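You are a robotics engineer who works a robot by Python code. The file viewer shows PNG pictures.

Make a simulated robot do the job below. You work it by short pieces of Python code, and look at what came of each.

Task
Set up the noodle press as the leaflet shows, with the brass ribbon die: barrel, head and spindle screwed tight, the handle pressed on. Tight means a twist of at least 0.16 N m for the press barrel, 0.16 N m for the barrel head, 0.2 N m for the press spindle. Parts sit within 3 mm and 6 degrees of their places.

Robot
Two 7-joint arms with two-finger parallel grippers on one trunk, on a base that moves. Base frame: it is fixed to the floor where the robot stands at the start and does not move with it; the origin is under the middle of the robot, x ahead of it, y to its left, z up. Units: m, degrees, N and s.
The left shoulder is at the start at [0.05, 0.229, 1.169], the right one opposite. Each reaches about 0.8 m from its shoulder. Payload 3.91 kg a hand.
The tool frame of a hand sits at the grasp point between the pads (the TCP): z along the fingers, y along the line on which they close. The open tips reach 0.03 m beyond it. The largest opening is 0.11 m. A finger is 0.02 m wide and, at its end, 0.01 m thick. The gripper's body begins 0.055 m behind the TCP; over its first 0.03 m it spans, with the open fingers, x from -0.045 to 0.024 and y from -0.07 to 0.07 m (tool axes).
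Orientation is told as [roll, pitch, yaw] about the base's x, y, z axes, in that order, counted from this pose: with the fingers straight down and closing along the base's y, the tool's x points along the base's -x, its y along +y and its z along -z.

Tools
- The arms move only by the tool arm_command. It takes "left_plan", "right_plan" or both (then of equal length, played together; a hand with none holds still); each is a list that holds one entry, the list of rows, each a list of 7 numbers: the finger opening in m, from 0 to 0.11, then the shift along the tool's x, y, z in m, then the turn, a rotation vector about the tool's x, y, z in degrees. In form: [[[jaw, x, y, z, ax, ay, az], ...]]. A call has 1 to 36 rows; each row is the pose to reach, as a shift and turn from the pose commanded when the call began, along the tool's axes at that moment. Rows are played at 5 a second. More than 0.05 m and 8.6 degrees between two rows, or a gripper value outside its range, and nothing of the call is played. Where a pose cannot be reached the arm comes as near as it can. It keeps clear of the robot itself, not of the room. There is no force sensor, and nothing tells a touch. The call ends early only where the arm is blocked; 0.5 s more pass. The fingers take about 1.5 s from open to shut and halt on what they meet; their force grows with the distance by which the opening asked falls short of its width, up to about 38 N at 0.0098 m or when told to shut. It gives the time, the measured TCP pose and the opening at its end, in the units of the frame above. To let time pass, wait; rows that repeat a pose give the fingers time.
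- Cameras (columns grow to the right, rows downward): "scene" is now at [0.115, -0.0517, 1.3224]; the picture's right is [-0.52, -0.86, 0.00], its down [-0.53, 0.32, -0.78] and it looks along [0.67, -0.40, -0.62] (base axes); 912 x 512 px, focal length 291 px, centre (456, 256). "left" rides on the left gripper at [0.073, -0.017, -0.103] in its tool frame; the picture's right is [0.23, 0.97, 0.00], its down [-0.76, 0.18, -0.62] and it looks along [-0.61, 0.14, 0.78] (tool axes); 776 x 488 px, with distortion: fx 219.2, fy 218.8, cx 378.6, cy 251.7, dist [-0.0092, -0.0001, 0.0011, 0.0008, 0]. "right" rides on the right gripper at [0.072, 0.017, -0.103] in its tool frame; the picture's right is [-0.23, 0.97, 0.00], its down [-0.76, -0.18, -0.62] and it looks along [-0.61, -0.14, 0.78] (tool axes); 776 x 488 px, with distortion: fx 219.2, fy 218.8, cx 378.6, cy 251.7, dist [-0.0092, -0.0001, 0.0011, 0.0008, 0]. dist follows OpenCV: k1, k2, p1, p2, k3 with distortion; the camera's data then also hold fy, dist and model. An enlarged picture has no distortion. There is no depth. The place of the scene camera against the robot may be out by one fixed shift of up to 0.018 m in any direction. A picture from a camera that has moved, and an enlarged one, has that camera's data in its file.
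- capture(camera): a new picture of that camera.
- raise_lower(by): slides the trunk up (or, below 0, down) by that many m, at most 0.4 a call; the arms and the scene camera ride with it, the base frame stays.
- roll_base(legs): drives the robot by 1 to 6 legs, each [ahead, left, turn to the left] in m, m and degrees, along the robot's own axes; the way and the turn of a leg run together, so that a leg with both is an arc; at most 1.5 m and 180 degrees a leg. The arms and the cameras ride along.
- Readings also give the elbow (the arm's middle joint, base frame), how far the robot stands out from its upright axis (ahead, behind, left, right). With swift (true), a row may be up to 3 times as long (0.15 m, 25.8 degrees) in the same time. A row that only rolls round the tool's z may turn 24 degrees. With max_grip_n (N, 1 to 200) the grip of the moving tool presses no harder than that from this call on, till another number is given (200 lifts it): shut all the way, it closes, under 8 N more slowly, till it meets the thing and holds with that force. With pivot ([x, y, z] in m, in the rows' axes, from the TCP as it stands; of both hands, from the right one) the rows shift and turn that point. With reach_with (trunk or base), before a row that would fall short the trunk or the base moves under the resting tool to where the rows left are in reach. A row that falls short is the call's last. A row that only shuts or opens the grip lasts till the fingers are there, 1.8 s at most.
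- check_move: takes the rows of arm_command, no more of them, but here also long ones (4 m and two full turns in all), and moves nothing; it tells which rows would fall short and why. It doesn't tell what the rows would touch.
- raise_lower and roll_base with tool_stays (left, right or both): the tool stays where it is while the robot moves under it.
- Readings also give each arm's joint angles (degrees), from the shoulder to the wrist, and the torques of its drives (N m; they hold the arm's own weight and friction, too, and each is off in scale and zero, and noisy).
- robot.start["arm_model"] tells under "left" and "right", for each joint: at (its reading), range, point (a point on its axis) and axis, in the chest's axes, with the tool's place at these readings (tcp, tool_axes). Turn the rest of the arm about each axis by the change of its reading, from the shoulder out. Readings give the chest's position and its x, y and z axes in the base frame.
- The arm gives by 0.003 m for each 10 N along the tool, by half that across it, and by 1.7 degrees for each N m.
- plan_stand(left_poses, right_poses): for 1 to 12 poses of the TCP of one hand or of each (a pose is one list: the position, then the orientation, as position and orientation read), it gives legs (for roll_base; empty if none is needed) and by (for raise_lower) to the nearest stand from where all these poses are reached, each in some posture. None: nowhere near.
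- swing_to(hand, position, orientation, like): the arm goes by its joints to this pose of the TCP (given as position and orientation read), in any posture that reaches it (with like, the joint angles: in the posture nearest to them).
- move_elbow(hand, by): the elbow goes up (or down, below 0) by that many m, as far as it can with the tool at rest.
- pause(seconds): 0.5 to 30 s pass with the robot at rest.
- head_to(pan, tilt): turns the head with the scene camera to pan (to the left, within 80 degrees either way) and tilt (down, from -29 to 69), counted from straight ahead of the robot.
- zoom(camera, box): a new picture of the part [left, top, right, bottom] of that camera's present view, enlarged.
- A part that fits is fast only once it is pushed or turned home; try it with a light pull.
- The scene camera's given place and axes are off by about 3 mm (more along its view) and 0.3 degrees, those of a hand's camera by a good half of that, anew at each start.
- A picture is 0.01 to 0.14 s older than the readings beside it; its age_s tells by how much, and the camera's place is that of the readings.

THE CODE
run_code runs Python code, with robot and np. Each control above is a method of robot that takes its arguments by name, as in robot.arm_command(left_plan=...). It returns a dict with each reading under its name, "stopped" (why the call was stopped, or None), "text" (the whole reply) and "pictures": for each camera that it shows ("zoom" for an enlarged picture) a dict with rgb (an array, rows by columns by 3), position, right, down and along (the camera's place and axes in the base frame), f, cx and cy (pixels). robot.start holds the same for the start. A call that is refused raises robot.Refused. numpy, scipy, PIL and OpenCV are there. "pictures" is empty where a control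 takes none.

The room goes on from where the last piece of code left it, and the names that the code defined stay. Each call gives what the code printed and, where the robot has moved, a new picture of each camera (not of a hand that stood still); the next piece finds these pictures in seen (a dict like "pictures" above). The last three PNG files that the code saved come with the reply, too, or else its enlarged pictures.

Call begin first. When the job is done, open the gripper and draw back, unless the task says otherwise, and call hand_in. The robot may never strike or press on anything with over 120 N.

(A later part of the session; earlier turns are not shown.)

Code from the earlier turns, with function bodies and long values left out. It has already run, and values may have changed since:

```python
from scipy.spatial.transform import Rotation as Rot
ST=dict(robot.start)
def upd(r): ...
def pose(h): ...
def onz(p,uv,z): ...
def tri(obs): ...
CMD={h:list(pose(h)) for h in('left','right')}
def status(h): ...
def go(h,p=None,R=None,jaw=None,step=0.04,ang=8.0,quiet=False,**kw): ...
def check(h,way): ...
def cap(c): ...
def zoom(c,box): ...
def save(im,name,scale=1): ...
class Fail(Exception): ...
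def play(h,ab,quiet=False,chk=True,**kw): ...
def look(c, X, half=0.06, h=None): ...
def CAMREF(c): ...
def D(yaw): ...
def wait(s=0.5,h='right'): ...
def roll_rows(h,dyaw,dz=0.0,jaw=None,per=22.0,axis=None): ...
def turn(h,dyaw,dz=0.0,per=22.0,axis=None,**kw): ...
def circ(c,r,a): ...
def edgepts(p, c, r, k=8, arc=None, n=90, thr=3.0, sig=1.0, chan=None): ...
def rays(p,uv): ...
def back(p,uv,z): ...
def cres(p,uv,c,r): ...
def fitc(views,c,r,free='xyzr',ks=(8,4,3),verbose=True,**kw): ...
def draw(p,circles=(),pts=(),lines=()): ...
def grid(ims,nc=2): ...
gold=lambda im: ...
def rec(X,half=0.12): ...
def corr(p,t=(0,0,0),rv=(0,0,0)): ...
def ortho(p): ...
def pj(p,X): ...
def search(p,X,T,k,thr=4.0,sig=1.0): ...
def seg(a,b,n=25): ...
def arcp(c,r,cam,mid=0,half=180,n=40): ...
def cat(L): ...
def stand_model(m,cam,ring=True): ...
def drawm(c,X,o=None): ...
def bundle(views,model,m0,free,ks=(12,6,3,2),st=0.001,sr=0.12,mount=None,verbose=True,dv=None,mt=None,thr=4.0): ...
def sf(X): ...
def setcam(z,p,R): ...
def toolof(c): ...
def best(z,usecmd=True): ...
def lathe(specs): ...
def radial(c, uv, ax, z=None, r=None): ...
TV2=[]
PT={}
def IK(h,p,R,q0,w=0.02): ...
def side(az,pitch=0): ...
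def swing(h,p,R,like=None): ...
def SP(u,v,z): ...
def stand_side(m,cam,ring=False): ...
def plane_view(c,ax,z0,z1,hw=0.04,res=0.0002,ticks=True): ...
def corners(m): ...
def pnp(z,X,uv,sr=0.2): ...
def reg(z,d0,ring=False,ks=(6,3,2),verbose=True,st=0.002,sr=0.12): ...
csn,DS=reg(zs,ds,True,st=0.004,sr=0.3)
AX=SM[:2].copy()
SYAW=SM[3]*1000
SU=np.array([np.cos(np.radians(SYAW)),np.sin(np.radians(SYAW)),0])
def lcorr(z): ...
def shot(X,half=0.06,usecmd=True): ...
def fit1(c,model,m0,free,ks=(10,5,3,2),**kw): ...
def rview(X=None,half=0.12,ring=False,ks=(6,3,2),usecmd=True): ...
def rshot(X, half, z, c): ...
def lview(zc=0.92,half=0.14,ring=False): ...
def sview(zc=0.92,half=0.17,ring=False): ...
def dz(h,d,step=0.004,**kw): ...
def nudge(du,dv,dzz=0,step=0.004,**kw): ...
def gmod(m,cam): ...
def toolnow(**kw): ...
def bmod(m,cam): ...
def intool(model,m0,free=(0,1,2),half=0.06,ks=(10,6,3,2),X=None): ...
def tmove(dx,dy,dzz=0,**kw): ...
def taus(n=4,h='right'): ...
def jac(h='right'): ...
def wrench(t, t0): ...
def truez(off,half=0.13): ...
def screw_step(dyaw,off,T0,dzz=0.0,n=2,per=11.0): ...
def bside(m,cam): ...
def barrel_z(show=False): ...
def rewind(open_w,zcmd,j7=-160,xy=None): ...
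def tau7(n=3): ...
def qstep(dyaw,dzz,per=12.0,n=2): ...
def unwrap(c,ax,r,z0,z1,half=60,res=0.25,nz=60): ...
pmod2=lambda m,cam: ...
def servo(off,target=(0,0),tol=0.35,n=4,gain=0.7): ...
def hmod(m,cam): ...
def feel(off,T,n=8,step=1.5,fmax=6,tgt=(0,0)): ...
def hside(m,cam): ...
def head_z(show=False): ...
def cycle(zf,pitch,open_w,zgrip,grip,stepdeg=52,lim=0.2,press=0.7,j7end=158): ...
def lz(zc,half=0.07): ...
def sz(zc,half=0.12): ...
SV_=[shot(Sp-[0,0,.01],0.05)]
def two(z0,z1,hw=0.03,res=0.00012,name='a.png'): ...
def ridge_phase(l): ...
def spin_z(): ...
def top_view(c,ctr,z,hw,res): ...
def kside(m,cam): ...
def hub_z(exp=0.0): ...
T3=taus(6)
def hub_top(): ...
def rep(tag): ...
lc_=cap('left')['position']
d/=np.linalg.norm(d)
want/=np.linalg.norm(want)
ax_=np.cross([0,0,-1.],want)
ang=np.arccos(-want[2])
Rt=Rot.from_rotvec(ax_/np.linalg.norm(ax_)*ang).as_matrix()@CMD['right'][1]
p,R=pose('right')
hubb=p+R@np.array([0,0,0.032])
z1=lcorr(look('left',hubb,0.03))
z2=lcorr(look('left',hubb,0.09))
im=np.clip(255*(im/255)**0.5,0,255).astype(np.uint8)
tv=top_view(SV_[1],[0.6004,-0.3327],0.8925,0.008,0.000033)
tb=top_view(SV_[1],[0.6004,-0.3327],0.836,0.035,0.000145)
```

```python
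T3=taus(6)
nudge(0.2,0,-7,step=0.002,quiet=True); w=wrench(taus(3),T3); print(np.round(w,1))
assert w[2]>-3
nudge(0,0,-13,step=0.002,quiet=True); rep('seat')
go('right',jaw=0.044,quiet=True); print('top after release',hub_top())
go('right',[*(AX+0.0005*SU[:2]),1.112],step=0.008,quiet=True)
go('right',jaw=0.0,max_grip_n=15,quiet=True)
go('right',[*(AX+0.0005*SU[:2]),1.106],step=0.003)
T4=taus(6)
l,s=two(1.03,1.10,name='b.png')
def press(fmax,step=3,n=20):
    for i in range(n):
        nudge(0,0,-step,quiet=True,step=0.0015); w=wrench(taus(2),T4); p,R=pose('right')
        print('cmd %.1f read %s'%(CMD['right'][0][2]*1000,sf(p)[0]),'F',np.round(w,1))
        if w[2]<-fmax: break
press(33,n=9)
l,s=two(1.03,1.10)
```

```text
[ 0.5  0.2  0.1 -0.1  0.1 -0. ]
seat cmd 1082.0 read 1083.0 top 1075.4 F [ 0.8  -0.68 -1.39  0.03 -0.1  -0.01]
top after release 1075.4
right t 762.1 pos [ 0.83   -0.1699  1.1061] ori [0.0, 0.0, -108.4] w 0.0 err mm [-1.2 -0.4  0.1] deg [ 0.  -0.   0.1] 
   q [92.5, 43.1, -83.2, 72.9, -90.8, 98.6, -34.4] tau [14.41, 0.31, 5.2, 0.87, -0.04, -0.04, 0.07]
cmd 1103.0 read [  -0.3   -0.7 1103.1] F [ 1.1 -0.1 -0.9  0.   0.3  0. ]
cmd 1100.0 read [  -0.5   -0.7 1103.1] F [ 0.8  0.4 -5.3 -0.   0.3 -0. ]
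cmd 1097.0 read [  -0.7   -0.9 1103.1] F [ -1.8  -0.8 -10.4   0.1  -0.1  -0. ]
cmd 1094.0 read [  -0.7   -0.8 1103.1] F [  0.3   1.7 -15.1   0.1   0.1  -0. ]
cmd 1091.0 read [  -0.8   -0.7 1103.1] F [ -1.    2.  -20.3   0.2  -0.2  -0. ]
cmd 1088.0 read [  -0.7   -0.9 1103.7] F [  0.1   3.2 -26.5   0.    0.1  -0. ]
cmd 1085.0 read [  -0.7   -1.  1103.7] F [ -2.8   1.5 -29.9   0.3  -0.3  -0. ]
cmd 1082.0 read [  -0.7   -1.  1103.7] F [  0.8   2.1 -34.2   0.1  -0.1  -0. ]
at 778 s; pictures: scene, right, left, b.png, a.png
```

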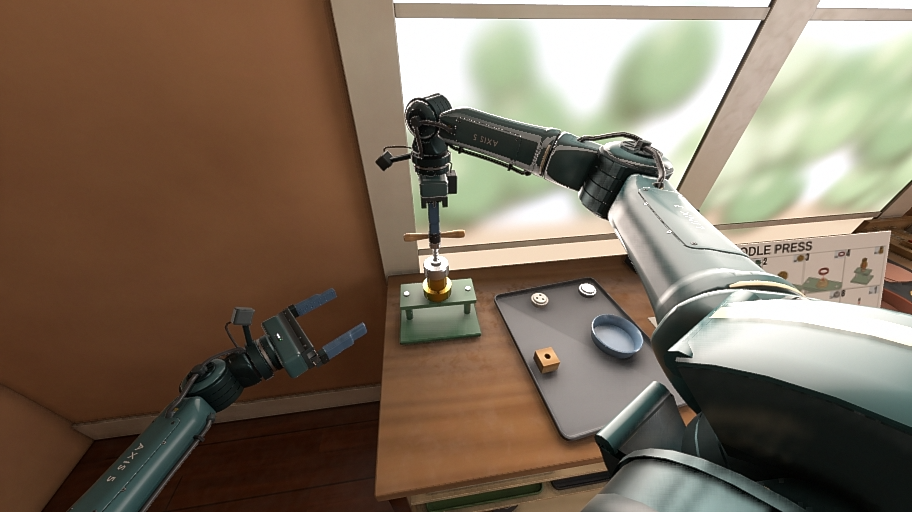

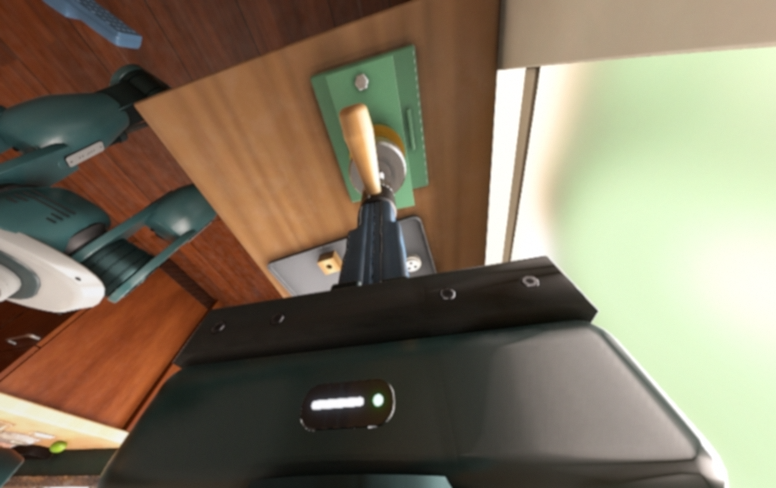

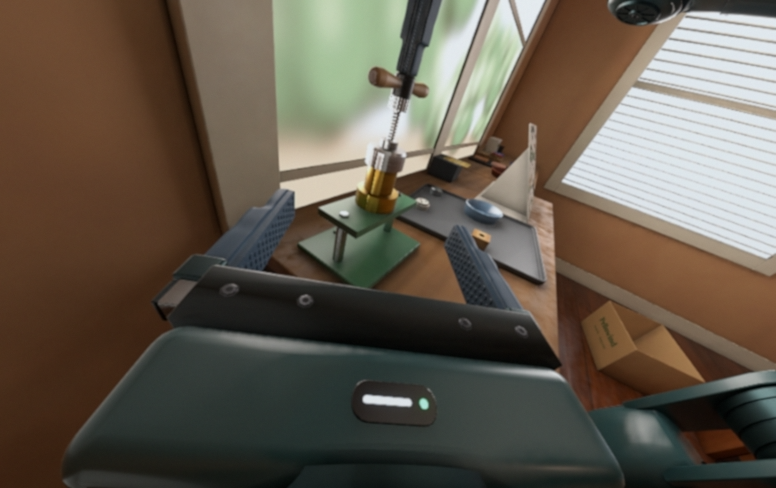

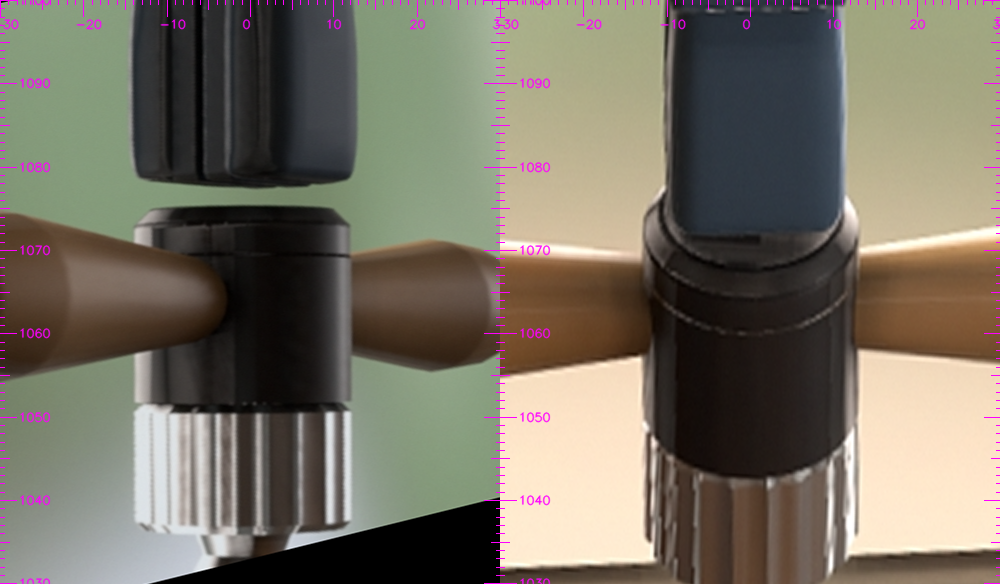

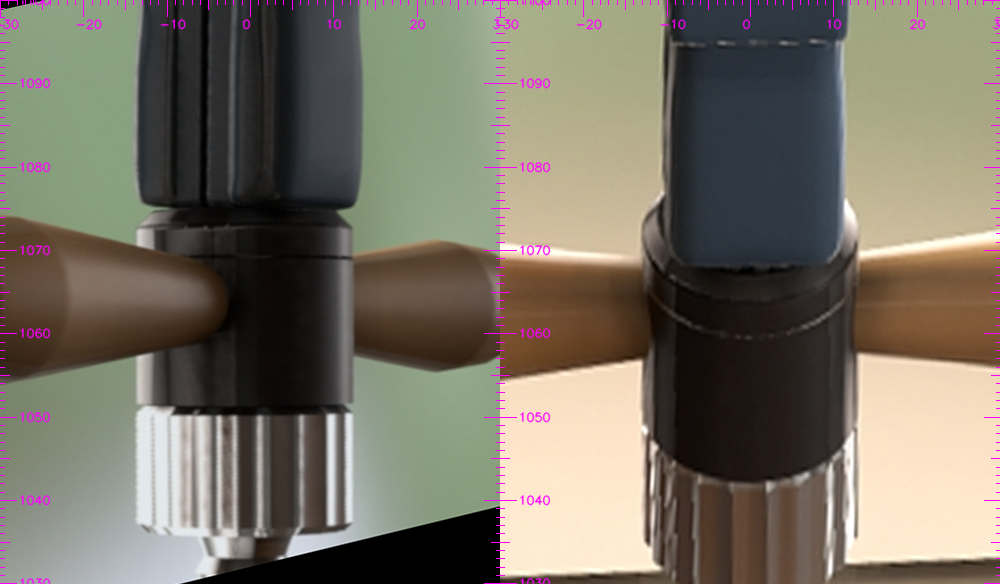

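```python
def pulltest(yaw=None,n=8):
    xy=AX+0.0005*SU[:2]
    go('right',[*xy,1.112],step=0.004,quiet=True)
    go('right',jaw=0.044,quiet=True)
    go('right',[*xy,1.084],None if yaw is None else D(yaw),step=0.007,quiet=True)
    global T3; T3=taus(5)
    go('right',jaw=0.0,max_grip_n=25,quiet=True); w,h0=rep('grip')
    for i in range(n):
        nudge(0,0,0.8,quiet=True); w,ht=rep('pull')
        if w[2]>4.5 or ht>h0+1.2: break
    fast=w[2]>3.5 and ht<h0+0.8
    go('right',[*xy,1.0835],step=0.002,quiet=True)
    return fast
print('fast:',pulltest())
l,s=two(1.03,1.10)
```

```text
grip cmd 1084.0 read 1084.2 top 1075.2 F [-0.16  0.1  -0.05 -0.   -0.   -0.01]
pull cmd 1084.8 read 1084.2 top 1075.3 F [ 1.41 -0.58  5.56 -0.02  0.04 -0.  ]
fast: True
at 791 s; pictures: scene, right, left, a.png
```

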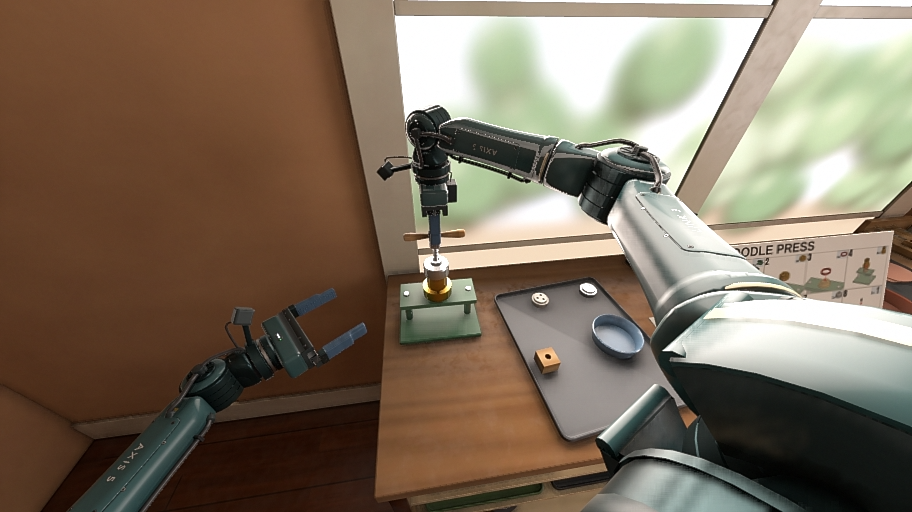

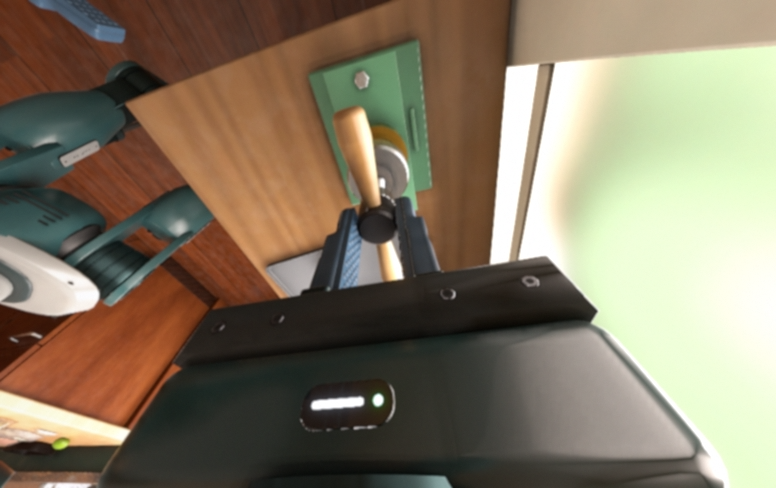

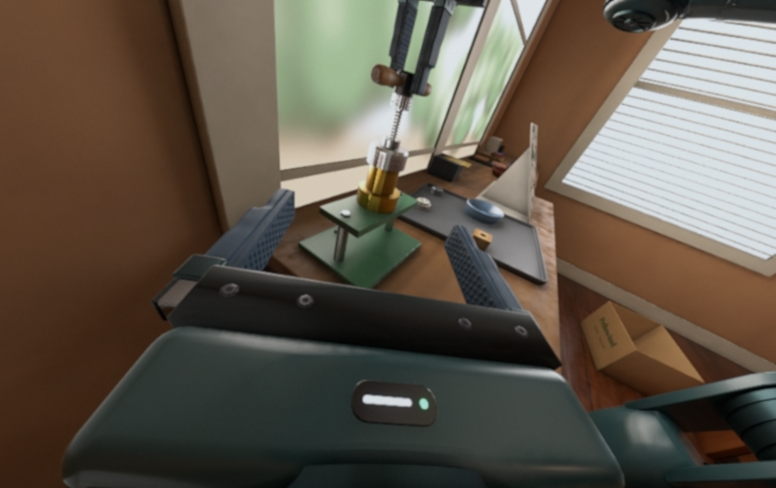

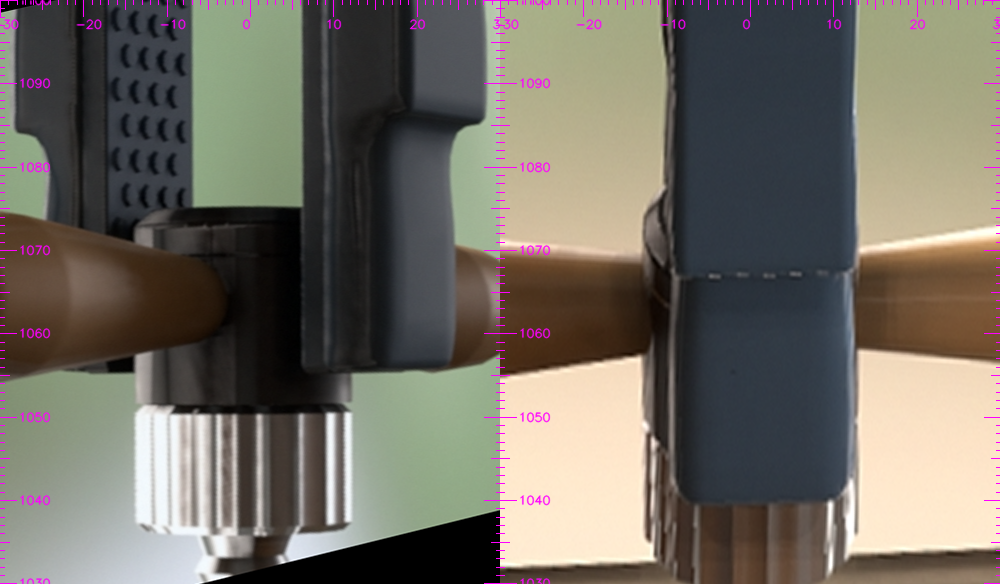

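```python
for zc in (1.0855,1.087):
    go('right',[*CMD['right'][0][:2],zc],step=0.001,quiet=True); w,ht=rep('pull')
    if w[2]>8 or ht>1076: break
go('right',[*CMD['right'][0][:2],1.0835],step=0.002,quiet=True); rep('ease')
go('right',jaw=0.05,quiet=True); dz('right',0.05,step=0.012,quiet=True)
print('hub top',hub_top(),'spindle',spin_z())
l=lz(1.04,0.12); s=sz(1.04,0.15); c,z,d=rview(half=0.13)
save(grid([plane_view(l,AX,0.98,1.09,0.07,0.00023),plane_view(s,AX,0.98,1.09,0.07,0.00023),c['rgb'],top_view(s,AX,1.0645,0.075,0.00032)]),'a.png')
```

```text
pull cmd 1085.5 read 1087.3 top 1078.2 F [ 0.7  -0.07  2.2  -0.   -0.01 -0.  ]
ease cmd 1083.5 read 1085.2 top 1075.9 F [ 0.14 -0.16  0.48  0.03  0.02 -0.  ]
hub top 1075.0 spindle 981.9
reg shift [-0.37  0.11 -1.58] [ 0.01  0.01 -0.02] inl 39 / 78
at 799 s; pictures: scene, right, a.png
```

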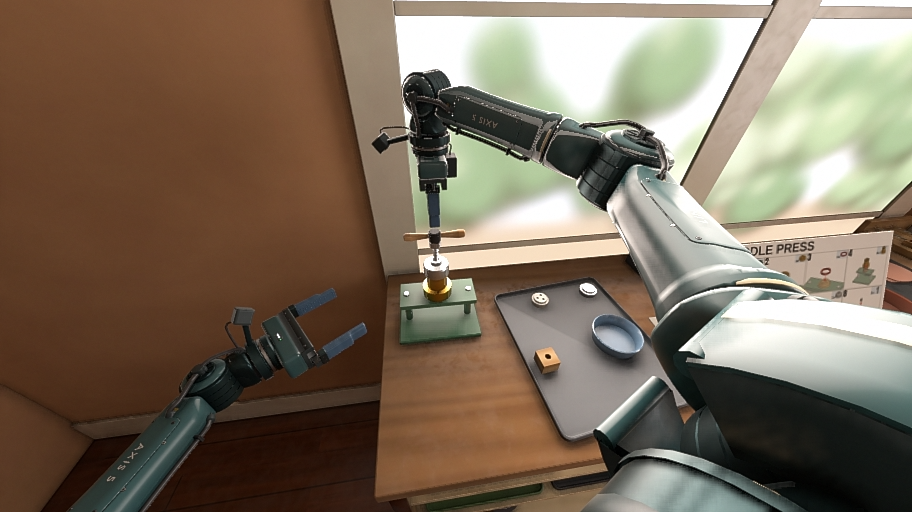

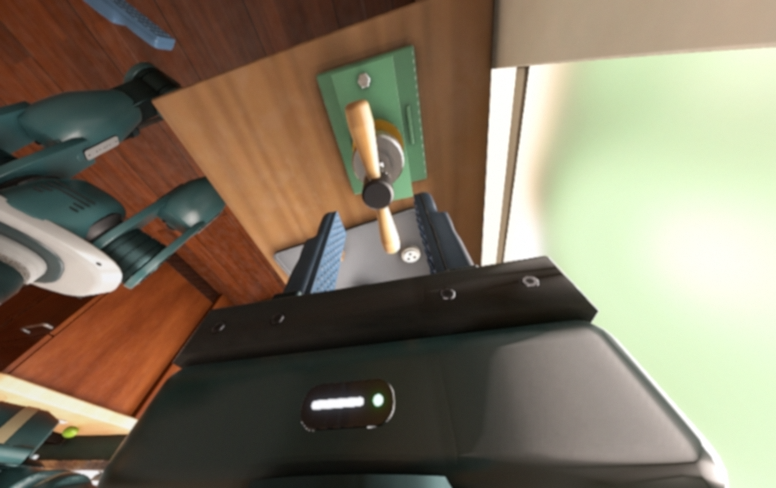

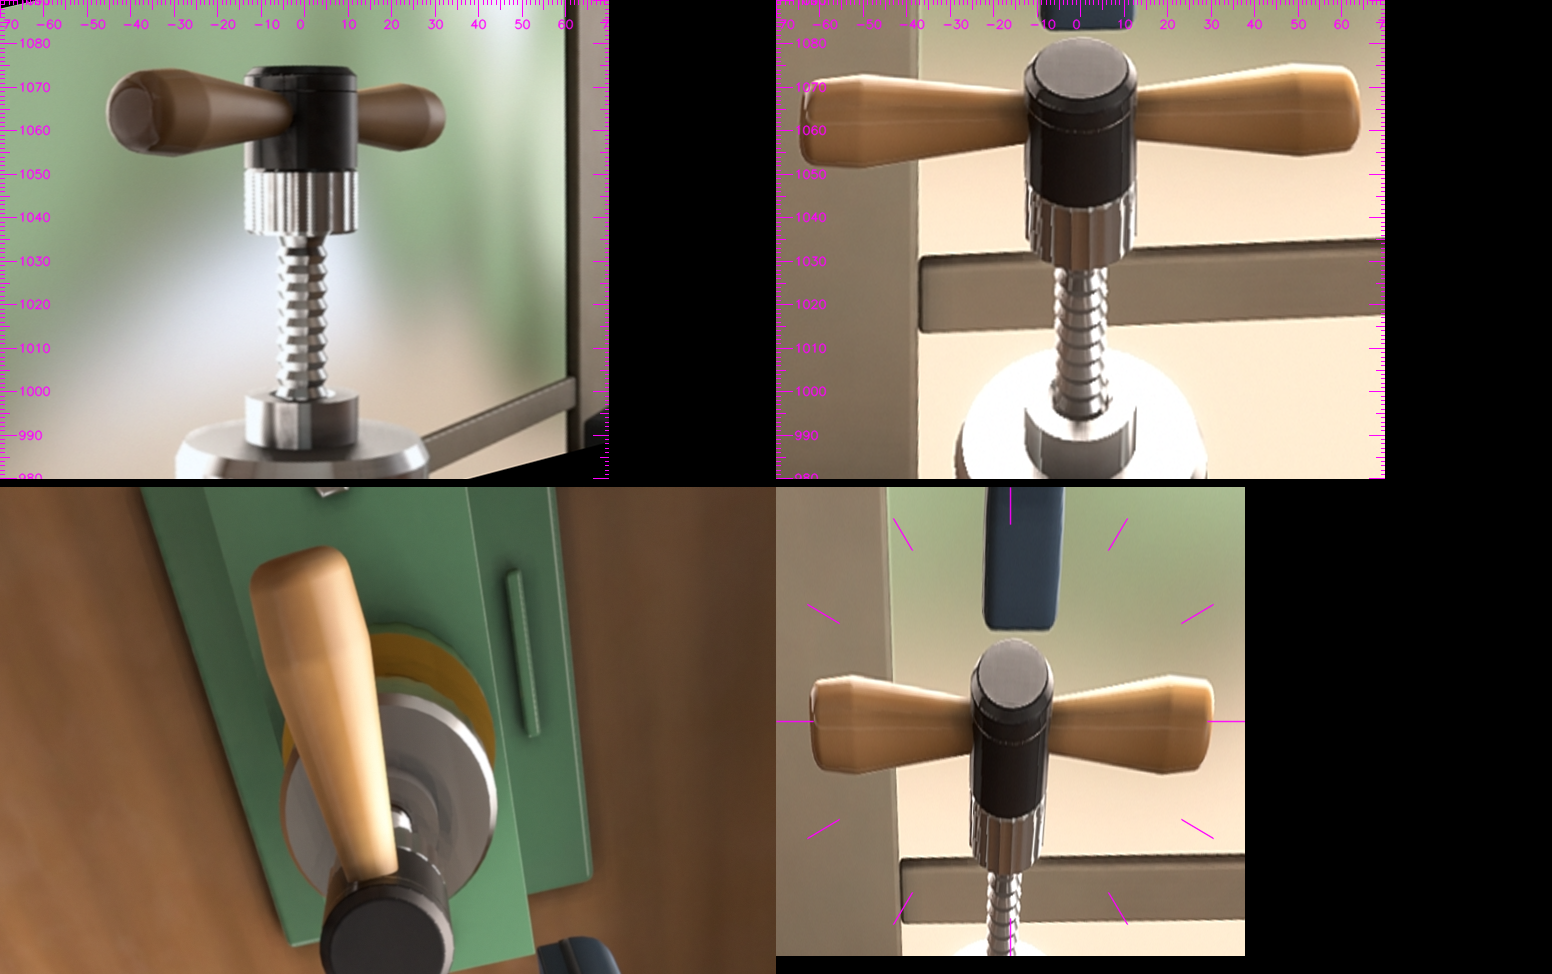

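```python
XY=AX+0.0005*SU[:2]
def softpull(grip=4.5,up=0.005):
    go('right',jaw=0.044,quiet=True)
    go('right',[*XY,1.084],step=0.008,quiet=True)
    global T3; T3=taus(4)
    go('right',jaw=0.0,max_grip_n=grip,quiet=True); upd(robot.pause(seconds=0.8)); w,h0=rep('grip w %.4f'%ST['right_width'])
    for i in range(3):
        dz('right',up/3,step=0.001,quiet=True); w,ht=rep('pull')
        if ht>h0+1.5: break
    fast=ht<h0+0.6
    if not fast: go('right',[*XY,1.083],step=0.002,quiet=True)
    go('right',jaw=0.044,quiet=True); go('right',[*XY,1.112],step=0.008,quiet=True)
    print('fast' if fast else 'loose','top',hub_top()); return fast
def toppress(f):
    global T4
    go('right',[*XY,1.112],step=0.008,quiet=True)
    go('right',jaw=0.0,max_grip_n=15,quiet=True)
    go('right',[*XY,1.106],step=0.003,quiet=True); T4=taus(4)
    for i in range(12):
        nudge(0,0,-3.5,quiet=True,step=0.0018); w=wrench(taus(2),T4)
        if w[2]<-f: break
    print('pressed',np.round(w,1),'cmd',CMD['right'][0][2]); upd(robot.pause(seconds=1.0))
    go('right',[*XY,1.112],step=0.004,quiet=True)
softpull()
toppress(33)
softpull()
```

```text
grip w 0.0258 cmd 1084.0 read 1083.3 top 1075.0 F [ 0.1  -0.08 -0.14 -0.01  0.01  0.02]
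pull cmd 1085.7 read 1085.2 top 1077.3 F [-0.06  0.27  0.   -0.01  0.02  0.01]
loose top 1075.3
pressed [ -1.4   4.6 -36.9   0.2  -0.2  -0. ] cmd 1.0814999999999997
grip w 0.0258 cmd 1084.0 read 1084.9 top 1075.3 F [-0.81  0.27 -0.03 -0.02 -0.03 -0.03]
pull cmd 1085.7 read 1084.2 top 1075.3 F [ 1.53  0.06  3.34 -0.05  0.15  0.02]
pull cmd 1087.3 read 1086.8 top 1075.3 F [ 1.05  0.2   3.28 -0.08  0.02  0.  ]
pull cmd 1089.0 read 1088.1 top 1075.3 F [ 1.32 -0.13  3.13 -0.02  0.08 -0.01]
fast top 1075.2
at 852 s; pictures: scene, right, 2916_zoom.png, 2922_zoom.png, 2924_zoom.png
```

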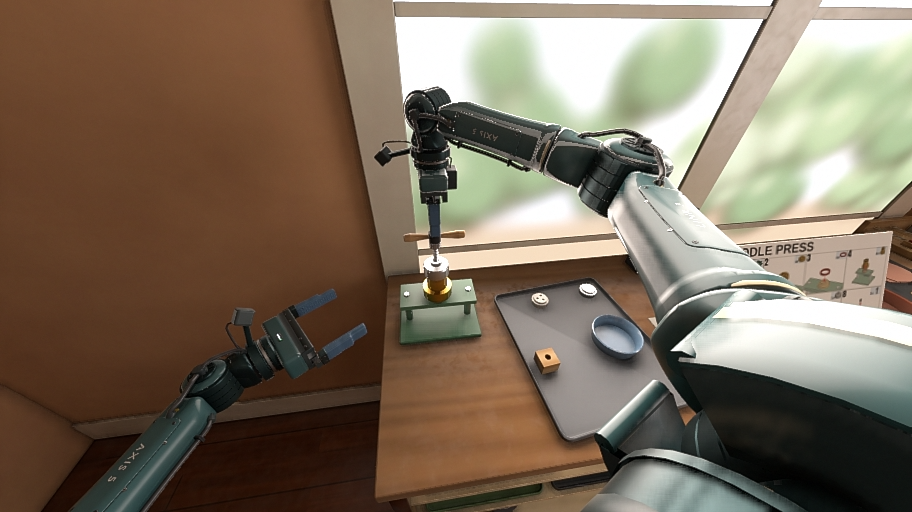

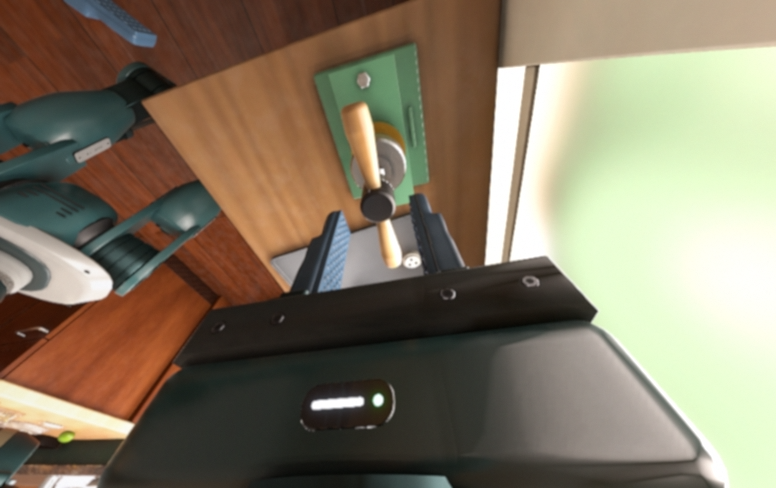

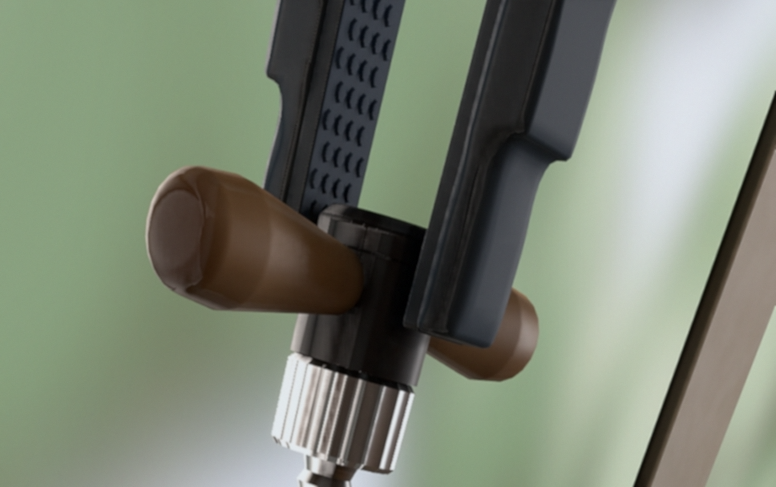

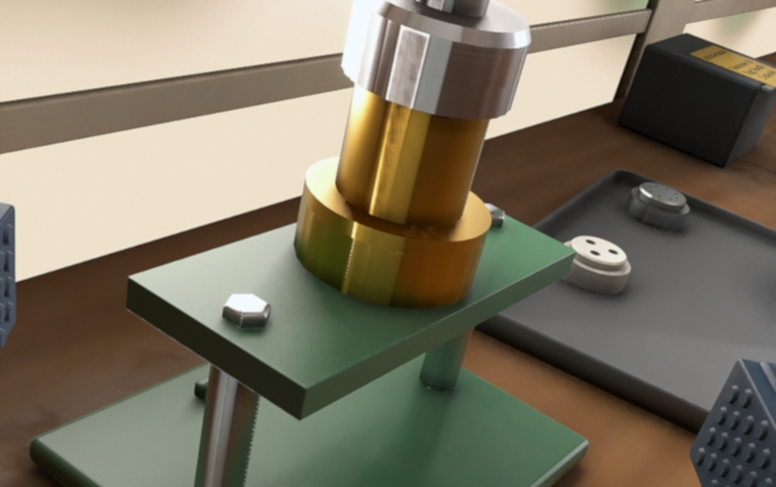

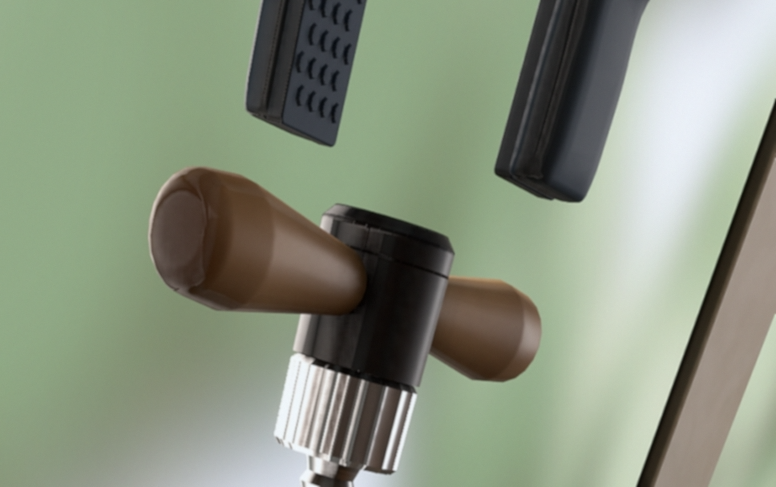

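```python
import inspect
status()
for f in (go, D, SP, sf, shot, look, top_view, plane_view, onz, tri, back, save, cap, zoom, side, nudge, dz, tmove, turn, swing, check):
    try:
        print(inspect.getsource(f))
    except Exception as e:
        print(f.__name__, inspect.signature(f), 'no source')
```

```text
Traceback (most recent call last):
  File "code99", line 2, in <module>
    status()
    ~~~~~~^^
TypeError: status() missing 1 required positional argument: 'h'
at 852 s; pictures: none, as the robot has not moved
```

```python
import inspect
status('right'); status('left')
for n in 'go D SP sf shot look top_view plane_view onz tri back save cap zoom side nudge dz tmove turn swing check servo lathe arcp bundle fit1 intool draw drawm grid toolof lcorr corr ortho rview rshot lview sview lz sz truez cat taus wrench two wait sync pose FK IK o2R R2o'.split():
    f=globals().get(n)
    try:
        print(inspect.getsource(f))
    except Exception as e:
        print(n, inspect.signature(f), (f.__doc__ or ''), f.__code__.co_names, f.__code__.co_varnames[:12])
print(PT)
print(type(TV2), len(TV2))
```

```text
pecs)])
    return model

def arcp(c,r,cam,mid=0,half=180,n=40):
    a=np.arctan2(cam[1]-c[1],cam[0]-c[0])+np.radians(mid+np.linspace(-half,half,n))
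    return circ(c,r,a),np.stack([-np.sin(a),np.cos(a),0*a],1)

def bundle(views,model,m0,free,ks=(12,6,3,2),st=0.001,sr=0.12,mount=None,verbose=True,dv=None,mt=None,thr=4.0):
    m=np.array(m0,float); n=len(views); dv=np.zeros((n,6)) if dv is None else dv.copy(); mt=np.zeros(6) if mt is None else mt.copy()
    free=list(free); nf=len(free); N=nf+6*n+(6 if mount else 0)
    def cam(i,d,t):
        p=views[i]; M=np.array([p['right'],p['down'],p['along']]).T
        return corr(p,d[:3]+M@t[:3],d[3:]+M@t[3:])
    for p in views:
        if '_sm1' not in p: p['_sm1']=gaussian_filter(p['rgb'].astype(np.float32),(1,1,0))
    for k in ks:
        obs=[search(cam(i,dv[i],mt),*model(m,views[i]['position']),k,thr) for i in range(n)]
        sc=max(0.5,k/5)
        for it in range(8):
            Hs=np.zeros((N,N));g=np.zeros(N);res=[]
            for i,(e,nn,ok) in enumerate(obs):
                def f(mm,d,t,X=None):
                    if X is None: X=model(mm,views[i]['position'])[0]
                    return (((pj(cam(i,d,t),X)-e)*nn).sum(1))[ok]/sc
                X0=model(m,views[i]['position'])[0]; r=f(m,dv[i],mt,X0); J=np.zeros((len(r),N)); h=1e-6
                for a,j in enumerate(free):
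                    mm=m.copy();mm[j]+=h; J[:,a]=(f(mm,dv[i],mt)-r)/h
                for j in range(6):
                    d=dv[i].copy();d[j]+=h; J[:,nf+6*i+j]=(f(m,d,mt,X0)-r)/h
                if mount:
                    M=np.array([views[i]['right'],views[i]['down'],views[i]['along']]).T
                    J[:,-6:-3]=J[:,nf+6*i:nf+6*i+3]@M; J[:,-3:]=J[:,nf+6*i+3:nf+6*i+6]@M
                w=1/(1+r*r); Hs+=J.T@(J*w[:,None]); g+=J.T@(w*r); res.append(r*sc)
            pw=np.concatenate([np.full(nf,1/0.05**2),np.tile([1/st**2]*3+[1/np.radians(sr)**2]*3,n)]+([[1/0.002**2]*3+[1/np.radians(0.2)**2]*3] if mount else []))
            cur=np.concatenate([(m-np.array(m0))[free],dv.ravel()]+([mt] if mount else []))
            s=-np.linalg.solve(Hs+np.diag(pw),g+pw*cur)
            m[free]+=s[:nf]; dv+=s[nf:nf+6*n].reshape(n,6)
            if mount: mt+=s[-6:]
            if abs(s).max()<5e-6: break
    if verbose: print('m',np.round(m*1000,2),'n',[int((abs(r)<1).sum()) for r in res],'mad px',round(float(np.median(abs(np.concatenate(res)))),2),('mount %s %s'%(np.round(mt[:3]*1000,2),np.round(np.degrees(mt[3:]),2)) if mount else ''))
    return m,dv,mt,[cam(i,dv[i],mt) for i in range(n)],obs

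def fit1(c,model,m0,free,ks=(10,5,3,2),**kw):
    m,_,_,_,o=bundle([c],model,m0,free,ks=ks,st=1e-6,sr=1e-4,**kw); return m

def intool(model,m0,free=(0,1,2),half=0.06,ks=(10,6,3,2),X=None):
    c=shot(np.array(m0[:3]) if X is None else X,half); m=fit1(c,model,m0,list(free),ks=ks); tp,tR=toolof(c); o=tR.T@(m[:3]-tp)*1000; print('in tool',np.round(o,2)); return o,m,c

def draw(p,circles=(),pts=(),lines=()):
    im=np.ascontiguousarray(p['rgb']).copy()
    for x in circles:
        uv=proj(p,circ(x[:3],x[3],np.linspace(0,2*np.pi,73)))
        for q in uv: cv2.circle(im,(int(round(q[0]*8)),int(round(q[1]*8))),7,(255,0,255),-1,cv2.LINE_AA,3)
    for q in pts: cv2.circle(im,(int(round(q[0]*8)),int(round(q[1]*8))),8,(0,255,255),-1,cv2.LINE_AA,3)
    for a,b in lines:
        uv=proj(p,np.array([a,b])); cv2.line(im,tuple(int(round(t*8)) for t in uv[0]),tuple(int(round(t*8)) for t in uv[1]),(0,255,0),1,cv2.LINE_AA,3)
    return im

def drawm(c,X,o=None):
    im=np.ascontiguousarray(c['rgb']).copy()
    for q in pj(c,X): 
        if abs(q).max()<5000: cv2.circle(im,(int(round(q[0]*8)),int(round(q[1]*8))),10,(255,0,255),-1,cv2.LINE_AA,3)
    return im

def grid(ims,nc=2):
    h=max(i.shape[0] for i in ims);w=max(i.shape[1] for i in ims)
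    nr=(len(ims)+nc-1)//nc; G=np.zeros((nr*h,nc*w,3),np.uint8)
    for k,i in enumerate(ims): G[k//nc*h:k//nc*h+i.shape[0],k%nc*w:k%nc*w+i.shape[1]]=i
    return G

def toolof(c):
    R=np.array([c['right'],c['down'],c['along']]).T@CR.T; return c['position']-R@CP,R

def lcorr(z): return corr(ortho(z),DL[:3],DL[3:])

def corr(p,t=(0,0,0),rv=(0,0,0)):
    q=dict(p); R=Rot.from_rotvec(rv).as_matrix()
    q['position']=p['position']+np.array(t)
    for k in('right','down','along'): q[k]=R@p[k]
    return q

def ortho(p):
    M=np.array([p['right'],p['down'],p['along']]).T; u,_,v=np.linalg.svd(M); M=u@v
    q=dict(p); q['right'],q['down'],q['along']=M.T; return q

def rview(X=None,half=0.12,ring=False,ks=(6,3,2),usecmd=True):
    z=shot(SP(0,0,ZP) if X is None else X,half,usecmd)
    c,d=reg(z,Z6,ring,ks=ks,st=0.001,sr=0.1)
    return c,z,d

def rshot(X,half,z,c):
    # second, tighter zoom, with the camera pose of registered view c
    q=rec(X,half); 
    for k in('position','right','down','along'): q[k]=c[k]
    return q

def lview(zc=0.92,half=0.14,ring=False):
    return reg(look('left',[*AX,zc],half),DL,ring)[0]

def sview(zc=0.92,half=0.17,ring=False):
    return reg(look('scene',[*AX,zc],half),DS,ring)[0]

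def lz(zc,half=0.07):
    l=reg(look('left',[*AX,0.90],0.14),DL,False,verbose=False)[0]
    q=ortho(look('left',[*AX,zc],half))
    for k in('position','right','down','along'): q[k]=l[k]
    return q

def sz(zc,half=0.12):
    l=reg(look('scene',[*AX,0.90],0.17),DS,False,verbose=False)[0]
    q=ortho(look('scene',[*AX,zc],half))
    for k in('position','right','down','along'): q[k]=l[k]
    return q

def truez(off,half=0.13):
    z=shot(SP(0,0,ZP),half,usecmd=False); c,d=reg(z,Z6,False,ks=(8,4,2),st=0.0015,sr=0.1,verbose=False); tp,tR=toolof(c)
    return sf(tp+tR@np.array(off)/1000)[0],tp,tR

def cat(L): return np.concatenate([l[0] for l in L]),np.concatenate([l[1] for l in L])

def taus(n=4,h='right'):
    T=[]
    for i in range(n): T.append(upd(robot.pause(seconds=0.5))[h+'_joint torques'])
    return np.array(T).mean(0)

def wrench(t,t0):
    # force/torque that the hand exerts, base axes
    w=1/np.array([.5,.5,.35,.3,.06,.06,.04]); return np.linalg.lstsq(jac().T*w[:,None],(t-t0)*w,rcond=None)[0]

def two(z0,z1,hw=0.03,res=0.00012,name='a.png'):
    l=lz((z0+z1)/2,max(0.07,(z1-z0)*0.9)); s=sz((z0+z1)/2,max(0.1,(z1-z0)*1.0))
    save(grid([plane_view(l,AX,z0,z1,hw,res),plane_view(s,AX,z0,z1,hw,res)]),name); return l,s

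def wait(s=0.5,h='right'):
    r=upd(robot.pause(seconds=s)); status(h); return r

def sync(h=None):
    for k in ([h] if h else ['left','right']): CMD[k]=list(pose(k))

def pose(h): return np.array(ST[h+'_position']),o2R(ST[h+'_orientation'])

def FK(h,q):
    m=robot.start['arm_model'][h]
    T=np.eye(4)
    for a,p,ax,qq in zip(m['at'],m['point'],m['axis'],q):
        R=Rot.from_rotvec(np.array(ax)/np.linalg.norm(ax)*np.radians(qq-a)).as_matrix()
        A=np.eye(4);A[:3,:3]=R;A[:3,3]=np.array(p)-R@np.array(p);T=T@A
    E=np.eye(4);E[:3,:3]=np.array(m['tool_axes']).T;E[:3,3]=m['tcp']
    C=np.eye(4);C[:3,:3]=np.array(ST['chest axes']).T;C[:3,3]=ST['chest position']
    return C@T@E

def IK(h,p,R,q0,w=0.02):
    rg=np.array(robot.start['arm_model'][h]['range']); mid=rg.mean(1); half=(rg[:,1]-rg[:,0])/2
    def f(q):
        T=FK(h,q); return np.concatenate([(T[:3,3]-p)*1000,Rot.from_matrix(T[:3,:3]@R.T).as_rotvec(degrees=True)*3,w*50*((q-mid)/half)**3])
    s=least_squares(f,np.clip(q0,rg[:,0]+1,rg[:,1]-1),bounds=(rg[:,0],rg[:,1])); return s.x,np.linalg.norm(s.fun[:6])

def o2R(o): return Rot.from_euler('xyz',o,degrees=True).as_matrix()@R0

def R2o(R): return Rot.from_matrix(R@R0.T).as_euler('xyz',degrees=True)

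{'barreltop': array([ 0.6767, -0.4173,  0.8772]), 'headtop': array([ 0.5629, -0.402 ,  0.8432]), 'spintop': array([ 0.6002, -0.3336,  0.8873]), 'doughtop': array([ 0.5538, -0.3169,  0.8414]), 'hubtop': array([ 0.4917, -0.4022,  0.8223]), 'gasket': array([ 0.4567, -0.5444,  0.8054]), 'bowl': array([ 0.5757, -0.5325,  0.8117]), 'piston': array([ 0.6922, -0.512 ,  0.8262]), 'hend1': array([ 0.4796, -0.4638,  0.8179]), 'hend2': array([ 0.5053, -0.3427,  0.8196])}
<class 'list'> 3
at 852 s; pictures: none, as the robot has not moved
```

```python
status('right'); status('left')
```

```text
right t 851.6 pos [ 0.8298 -0.1703  1.1131] ori [0.1, 0.0, -108.5] w 0.0441 err mm [-1.4 -0.8  1.1] deg [-0.  -0.1 -0. ] 
   q [92.6, 43.0, -82.6, 72.6, -90.8, 99.4, -34.5] tau [15.03, -0.61, 5.24, 0.63, 0.01, 0.03, 0.02]
left t 851.6 pos [0.7751 0.0574 0.9801] ori [-167.5, 89.8, -59.7] w 0.1099 err mm [ 0.1 -2.6  0.1] deg [-0.2 -0.1 -0.2] 
   q [40.6, 16.2, -54.6, 68.3, -43.4, 40.8, -97.3] tau [10.5, -1.02, 2.49, 4.35, 0.74, 0.1, -0.02]
at 852 s; pictures: none, as the robot has not moved
```

```python
c=robot.capture(camera='scene')['pictures']['scene']
from PIL import Image
Image.fromarray(c['rgb']).resize((1824,1024),Image.LANCZOS).save('s.png')
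print([ (t['rgb'].shape, np.round(t['position'],3)) for t in TV2])
Image.fromarray(TV2[0]['rgb']).save('t0.png')
```

```text
[((487, 776, 3), array([ 0.658, -0.357,  1.105])), ((487, 776, 3), array([ 0.682, -0.459,  1.104])), ((487, 776, 3), array([ 0.557, -0.382,  1.105]))]
at 852 s; pictures: s.png, t0.png
```

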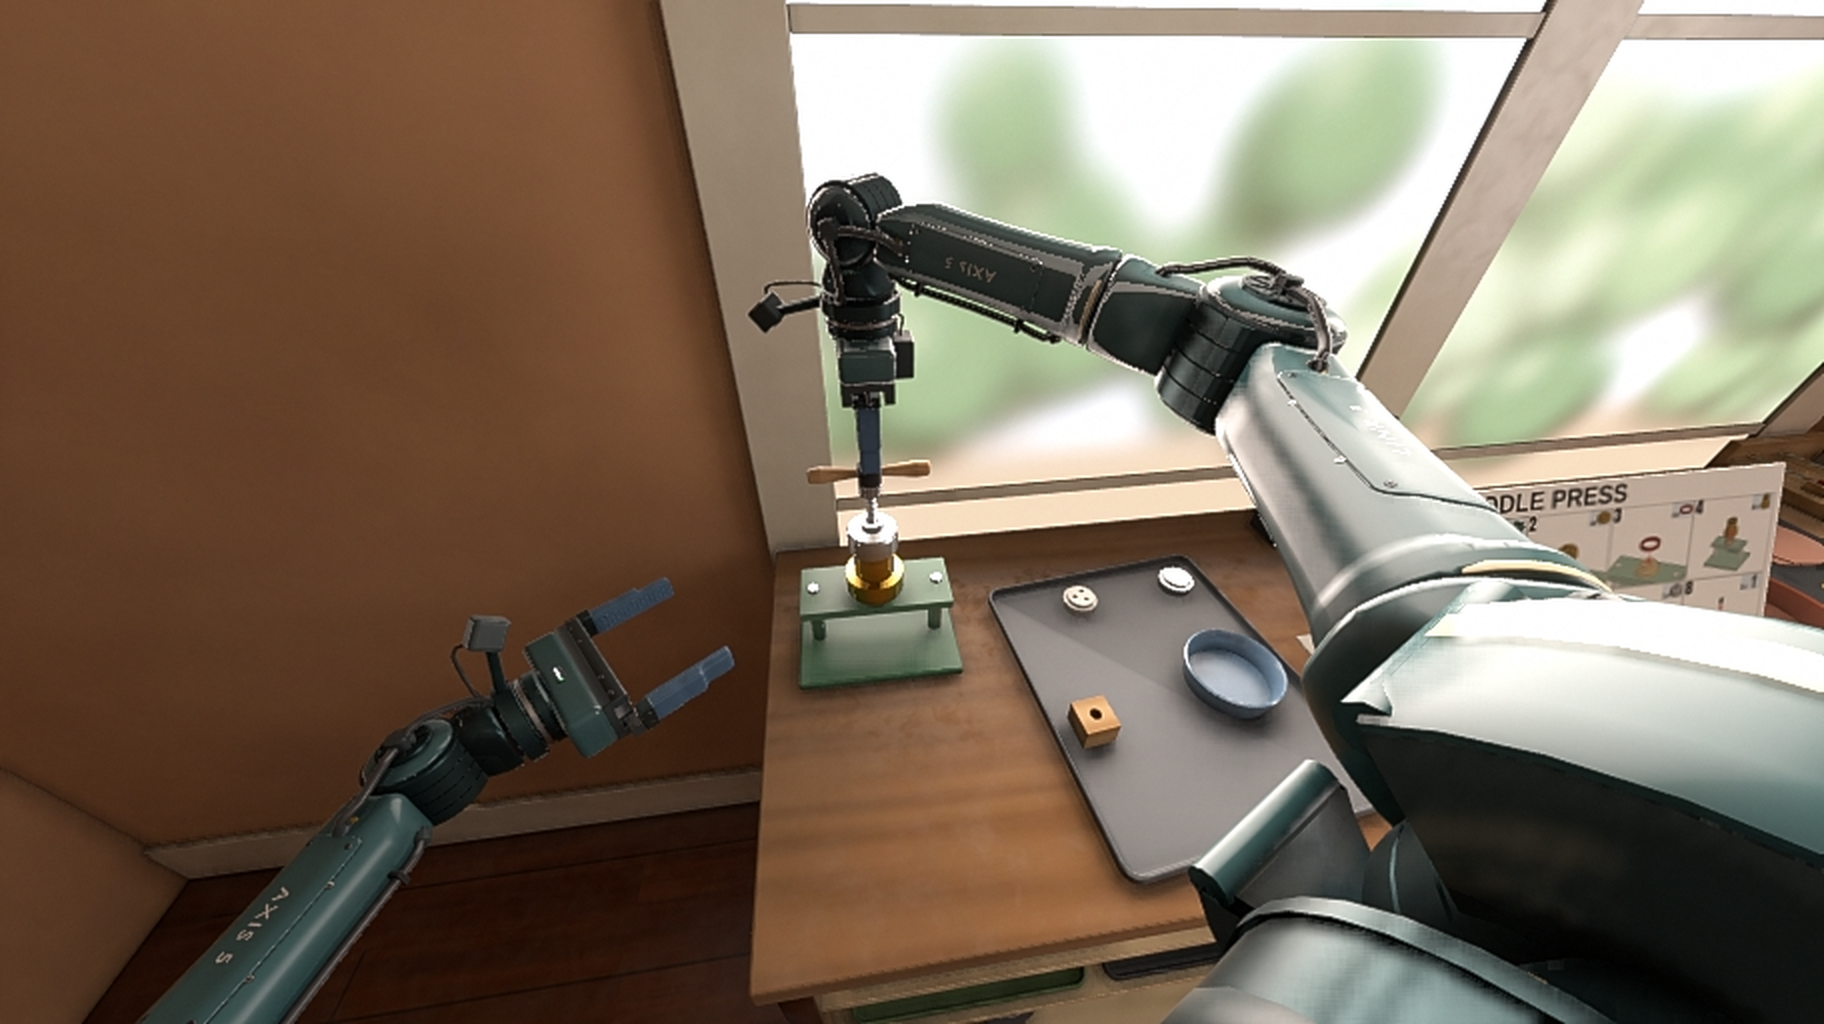

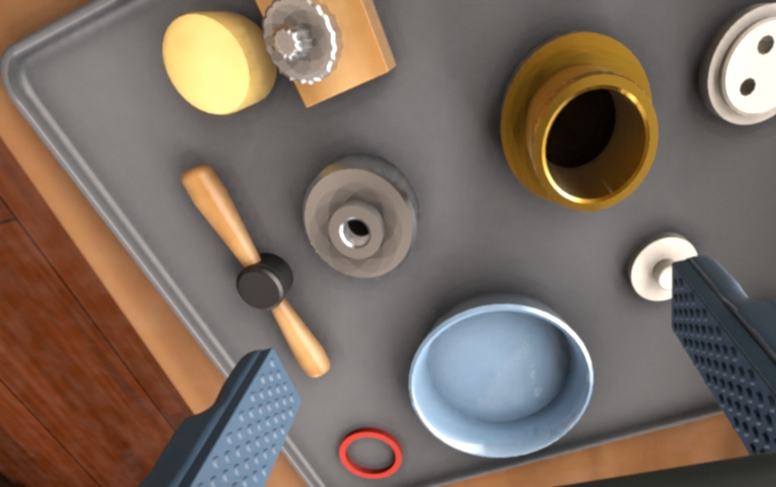

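```python
dz('right',0.045,step=0.01)
p=CMD['right'][0].copy()
go('right',np.array([0.66,-0.36,1.15]),D(SYAW-90),step=0.03,jaw=0.06)
go('right',np.array([0.585,-0.485,1.0]),D(SYAW-90),step=0.03,jaw=0.10)
c=cap('right'); save(c,'a.png')
```

```text
right t 853.0 pos [ 0.8293 -0.1698  1.1568] ori [0.2, 0.1, -108.5] w 0.0441 err mm [-1.9 -0.3 -0.2] deg [ 0.  -0.2 -0. ] 
   q [96.9, 41.6, -81.2, 70.0, -89.6, 104.3, -35.2] tau [14.95, -1.0, 5.15, 0.17, 0.01, 0.06, 0.0]
right t 855.3 pos [ 0.6581 -0.3593  1.1491] ori [0.1, 0.2, -108.5] w 0.0599 err mm [-1.9  0.7 -0.9] deg [ 0.2 -0.2 -0. ] 
   q [94.0, 86.9, -75.7, 105.0, -84.8, 107.4, -45.3] tau [6.3, -0.94, 5.0, -0.02, -0.04, 0.08, 0.09]
right t 857.2 pos [ 0.5852 -0.4858  1.0006] ori [0.1, 0.1, -108.5] w 0.0999 err mm [ 0.2 -0.8  0.6] deg [ 0.1 -0.1 -0. ] 
   q [84.5, 106.7, -94.0, 101.4, -90.2, 80.5, -69.6] tau [2.72, 1.45, 5.83, 0.8, -0.07, 0.04, 0.11]
at 857 s; pictures: scene, right, a.png
```

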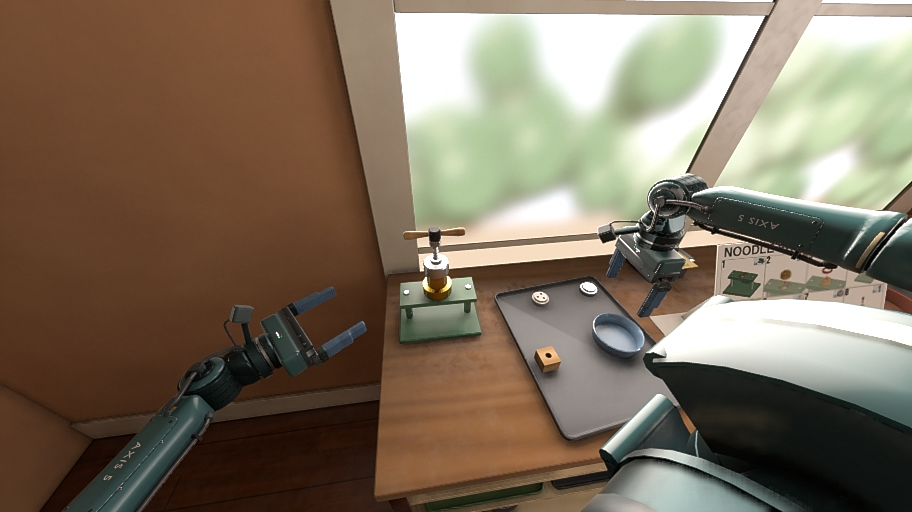

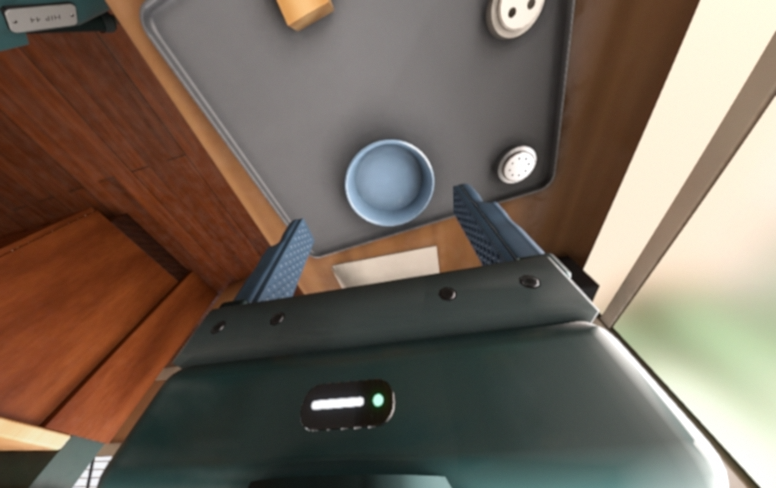

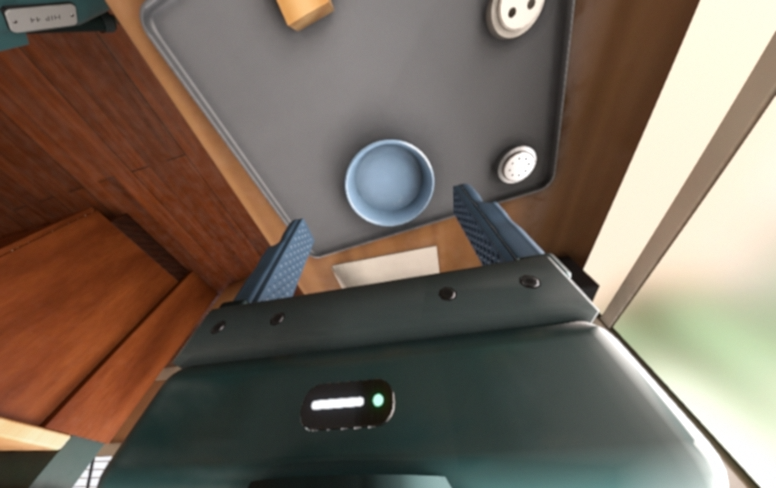

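```python
BW=np.array([0.576,-0.5325,0.825])
BV=[]
BV.append(shot(BW,0.10))
for (p,yaw) in [((0.60,-0.42,0.96),SYAW-90),((0.56,-0.50,0.93),SYAW-90)]:
    go('right',np.array(p),D(yaw),step=0.03)
    BV.append(shot(BW,0.10))
sv=corr(ortho(look('scene',BW,0.10)),DS[:3],DS[3:])
save(grid([v['rgb'] for v in BV]+[sv['rgb']]),'a.png')
for v in BV: print(np.round(v['position'],4))
```

```text
right t 858.4 pos [ 0.5985 -0.4195  0.9587] ori [0.0, 0.1, -108.5] w 0.0999 err mm [-1.5  0.5 -1.3] deg [ 0.1 -0.  -0. ] 
   q [80.3, 101.2, -97.7, 109.1, -93.9, 73.0, -56.0] tau [4.17, 2.7, 5.27, 0.44, 0.09, -0.08, 0.0]
right t 859.8 pos [ 0.5575 -0.501   0.9296] ori [0.0, 0.1, -108.5] w 0.0999 err mm [-2.5 -1.  -0.4] deg [ 0.1 -0.  -0. ] 
   q [77.0, 107.2, -101.5, 99.3, -89.8, 65.7, -72.7] tau [2.01, 2.66, 5.42, 0.55, -0.06, 0.08, 0.11]
[ 0.6241 -0.4231  1.1051]
[ 0.6384 -0.3573  1.0645]
[ 0.5981 -0.4386  1.035 ]
at 860 s; pictures: scene, right, left, a.png
```

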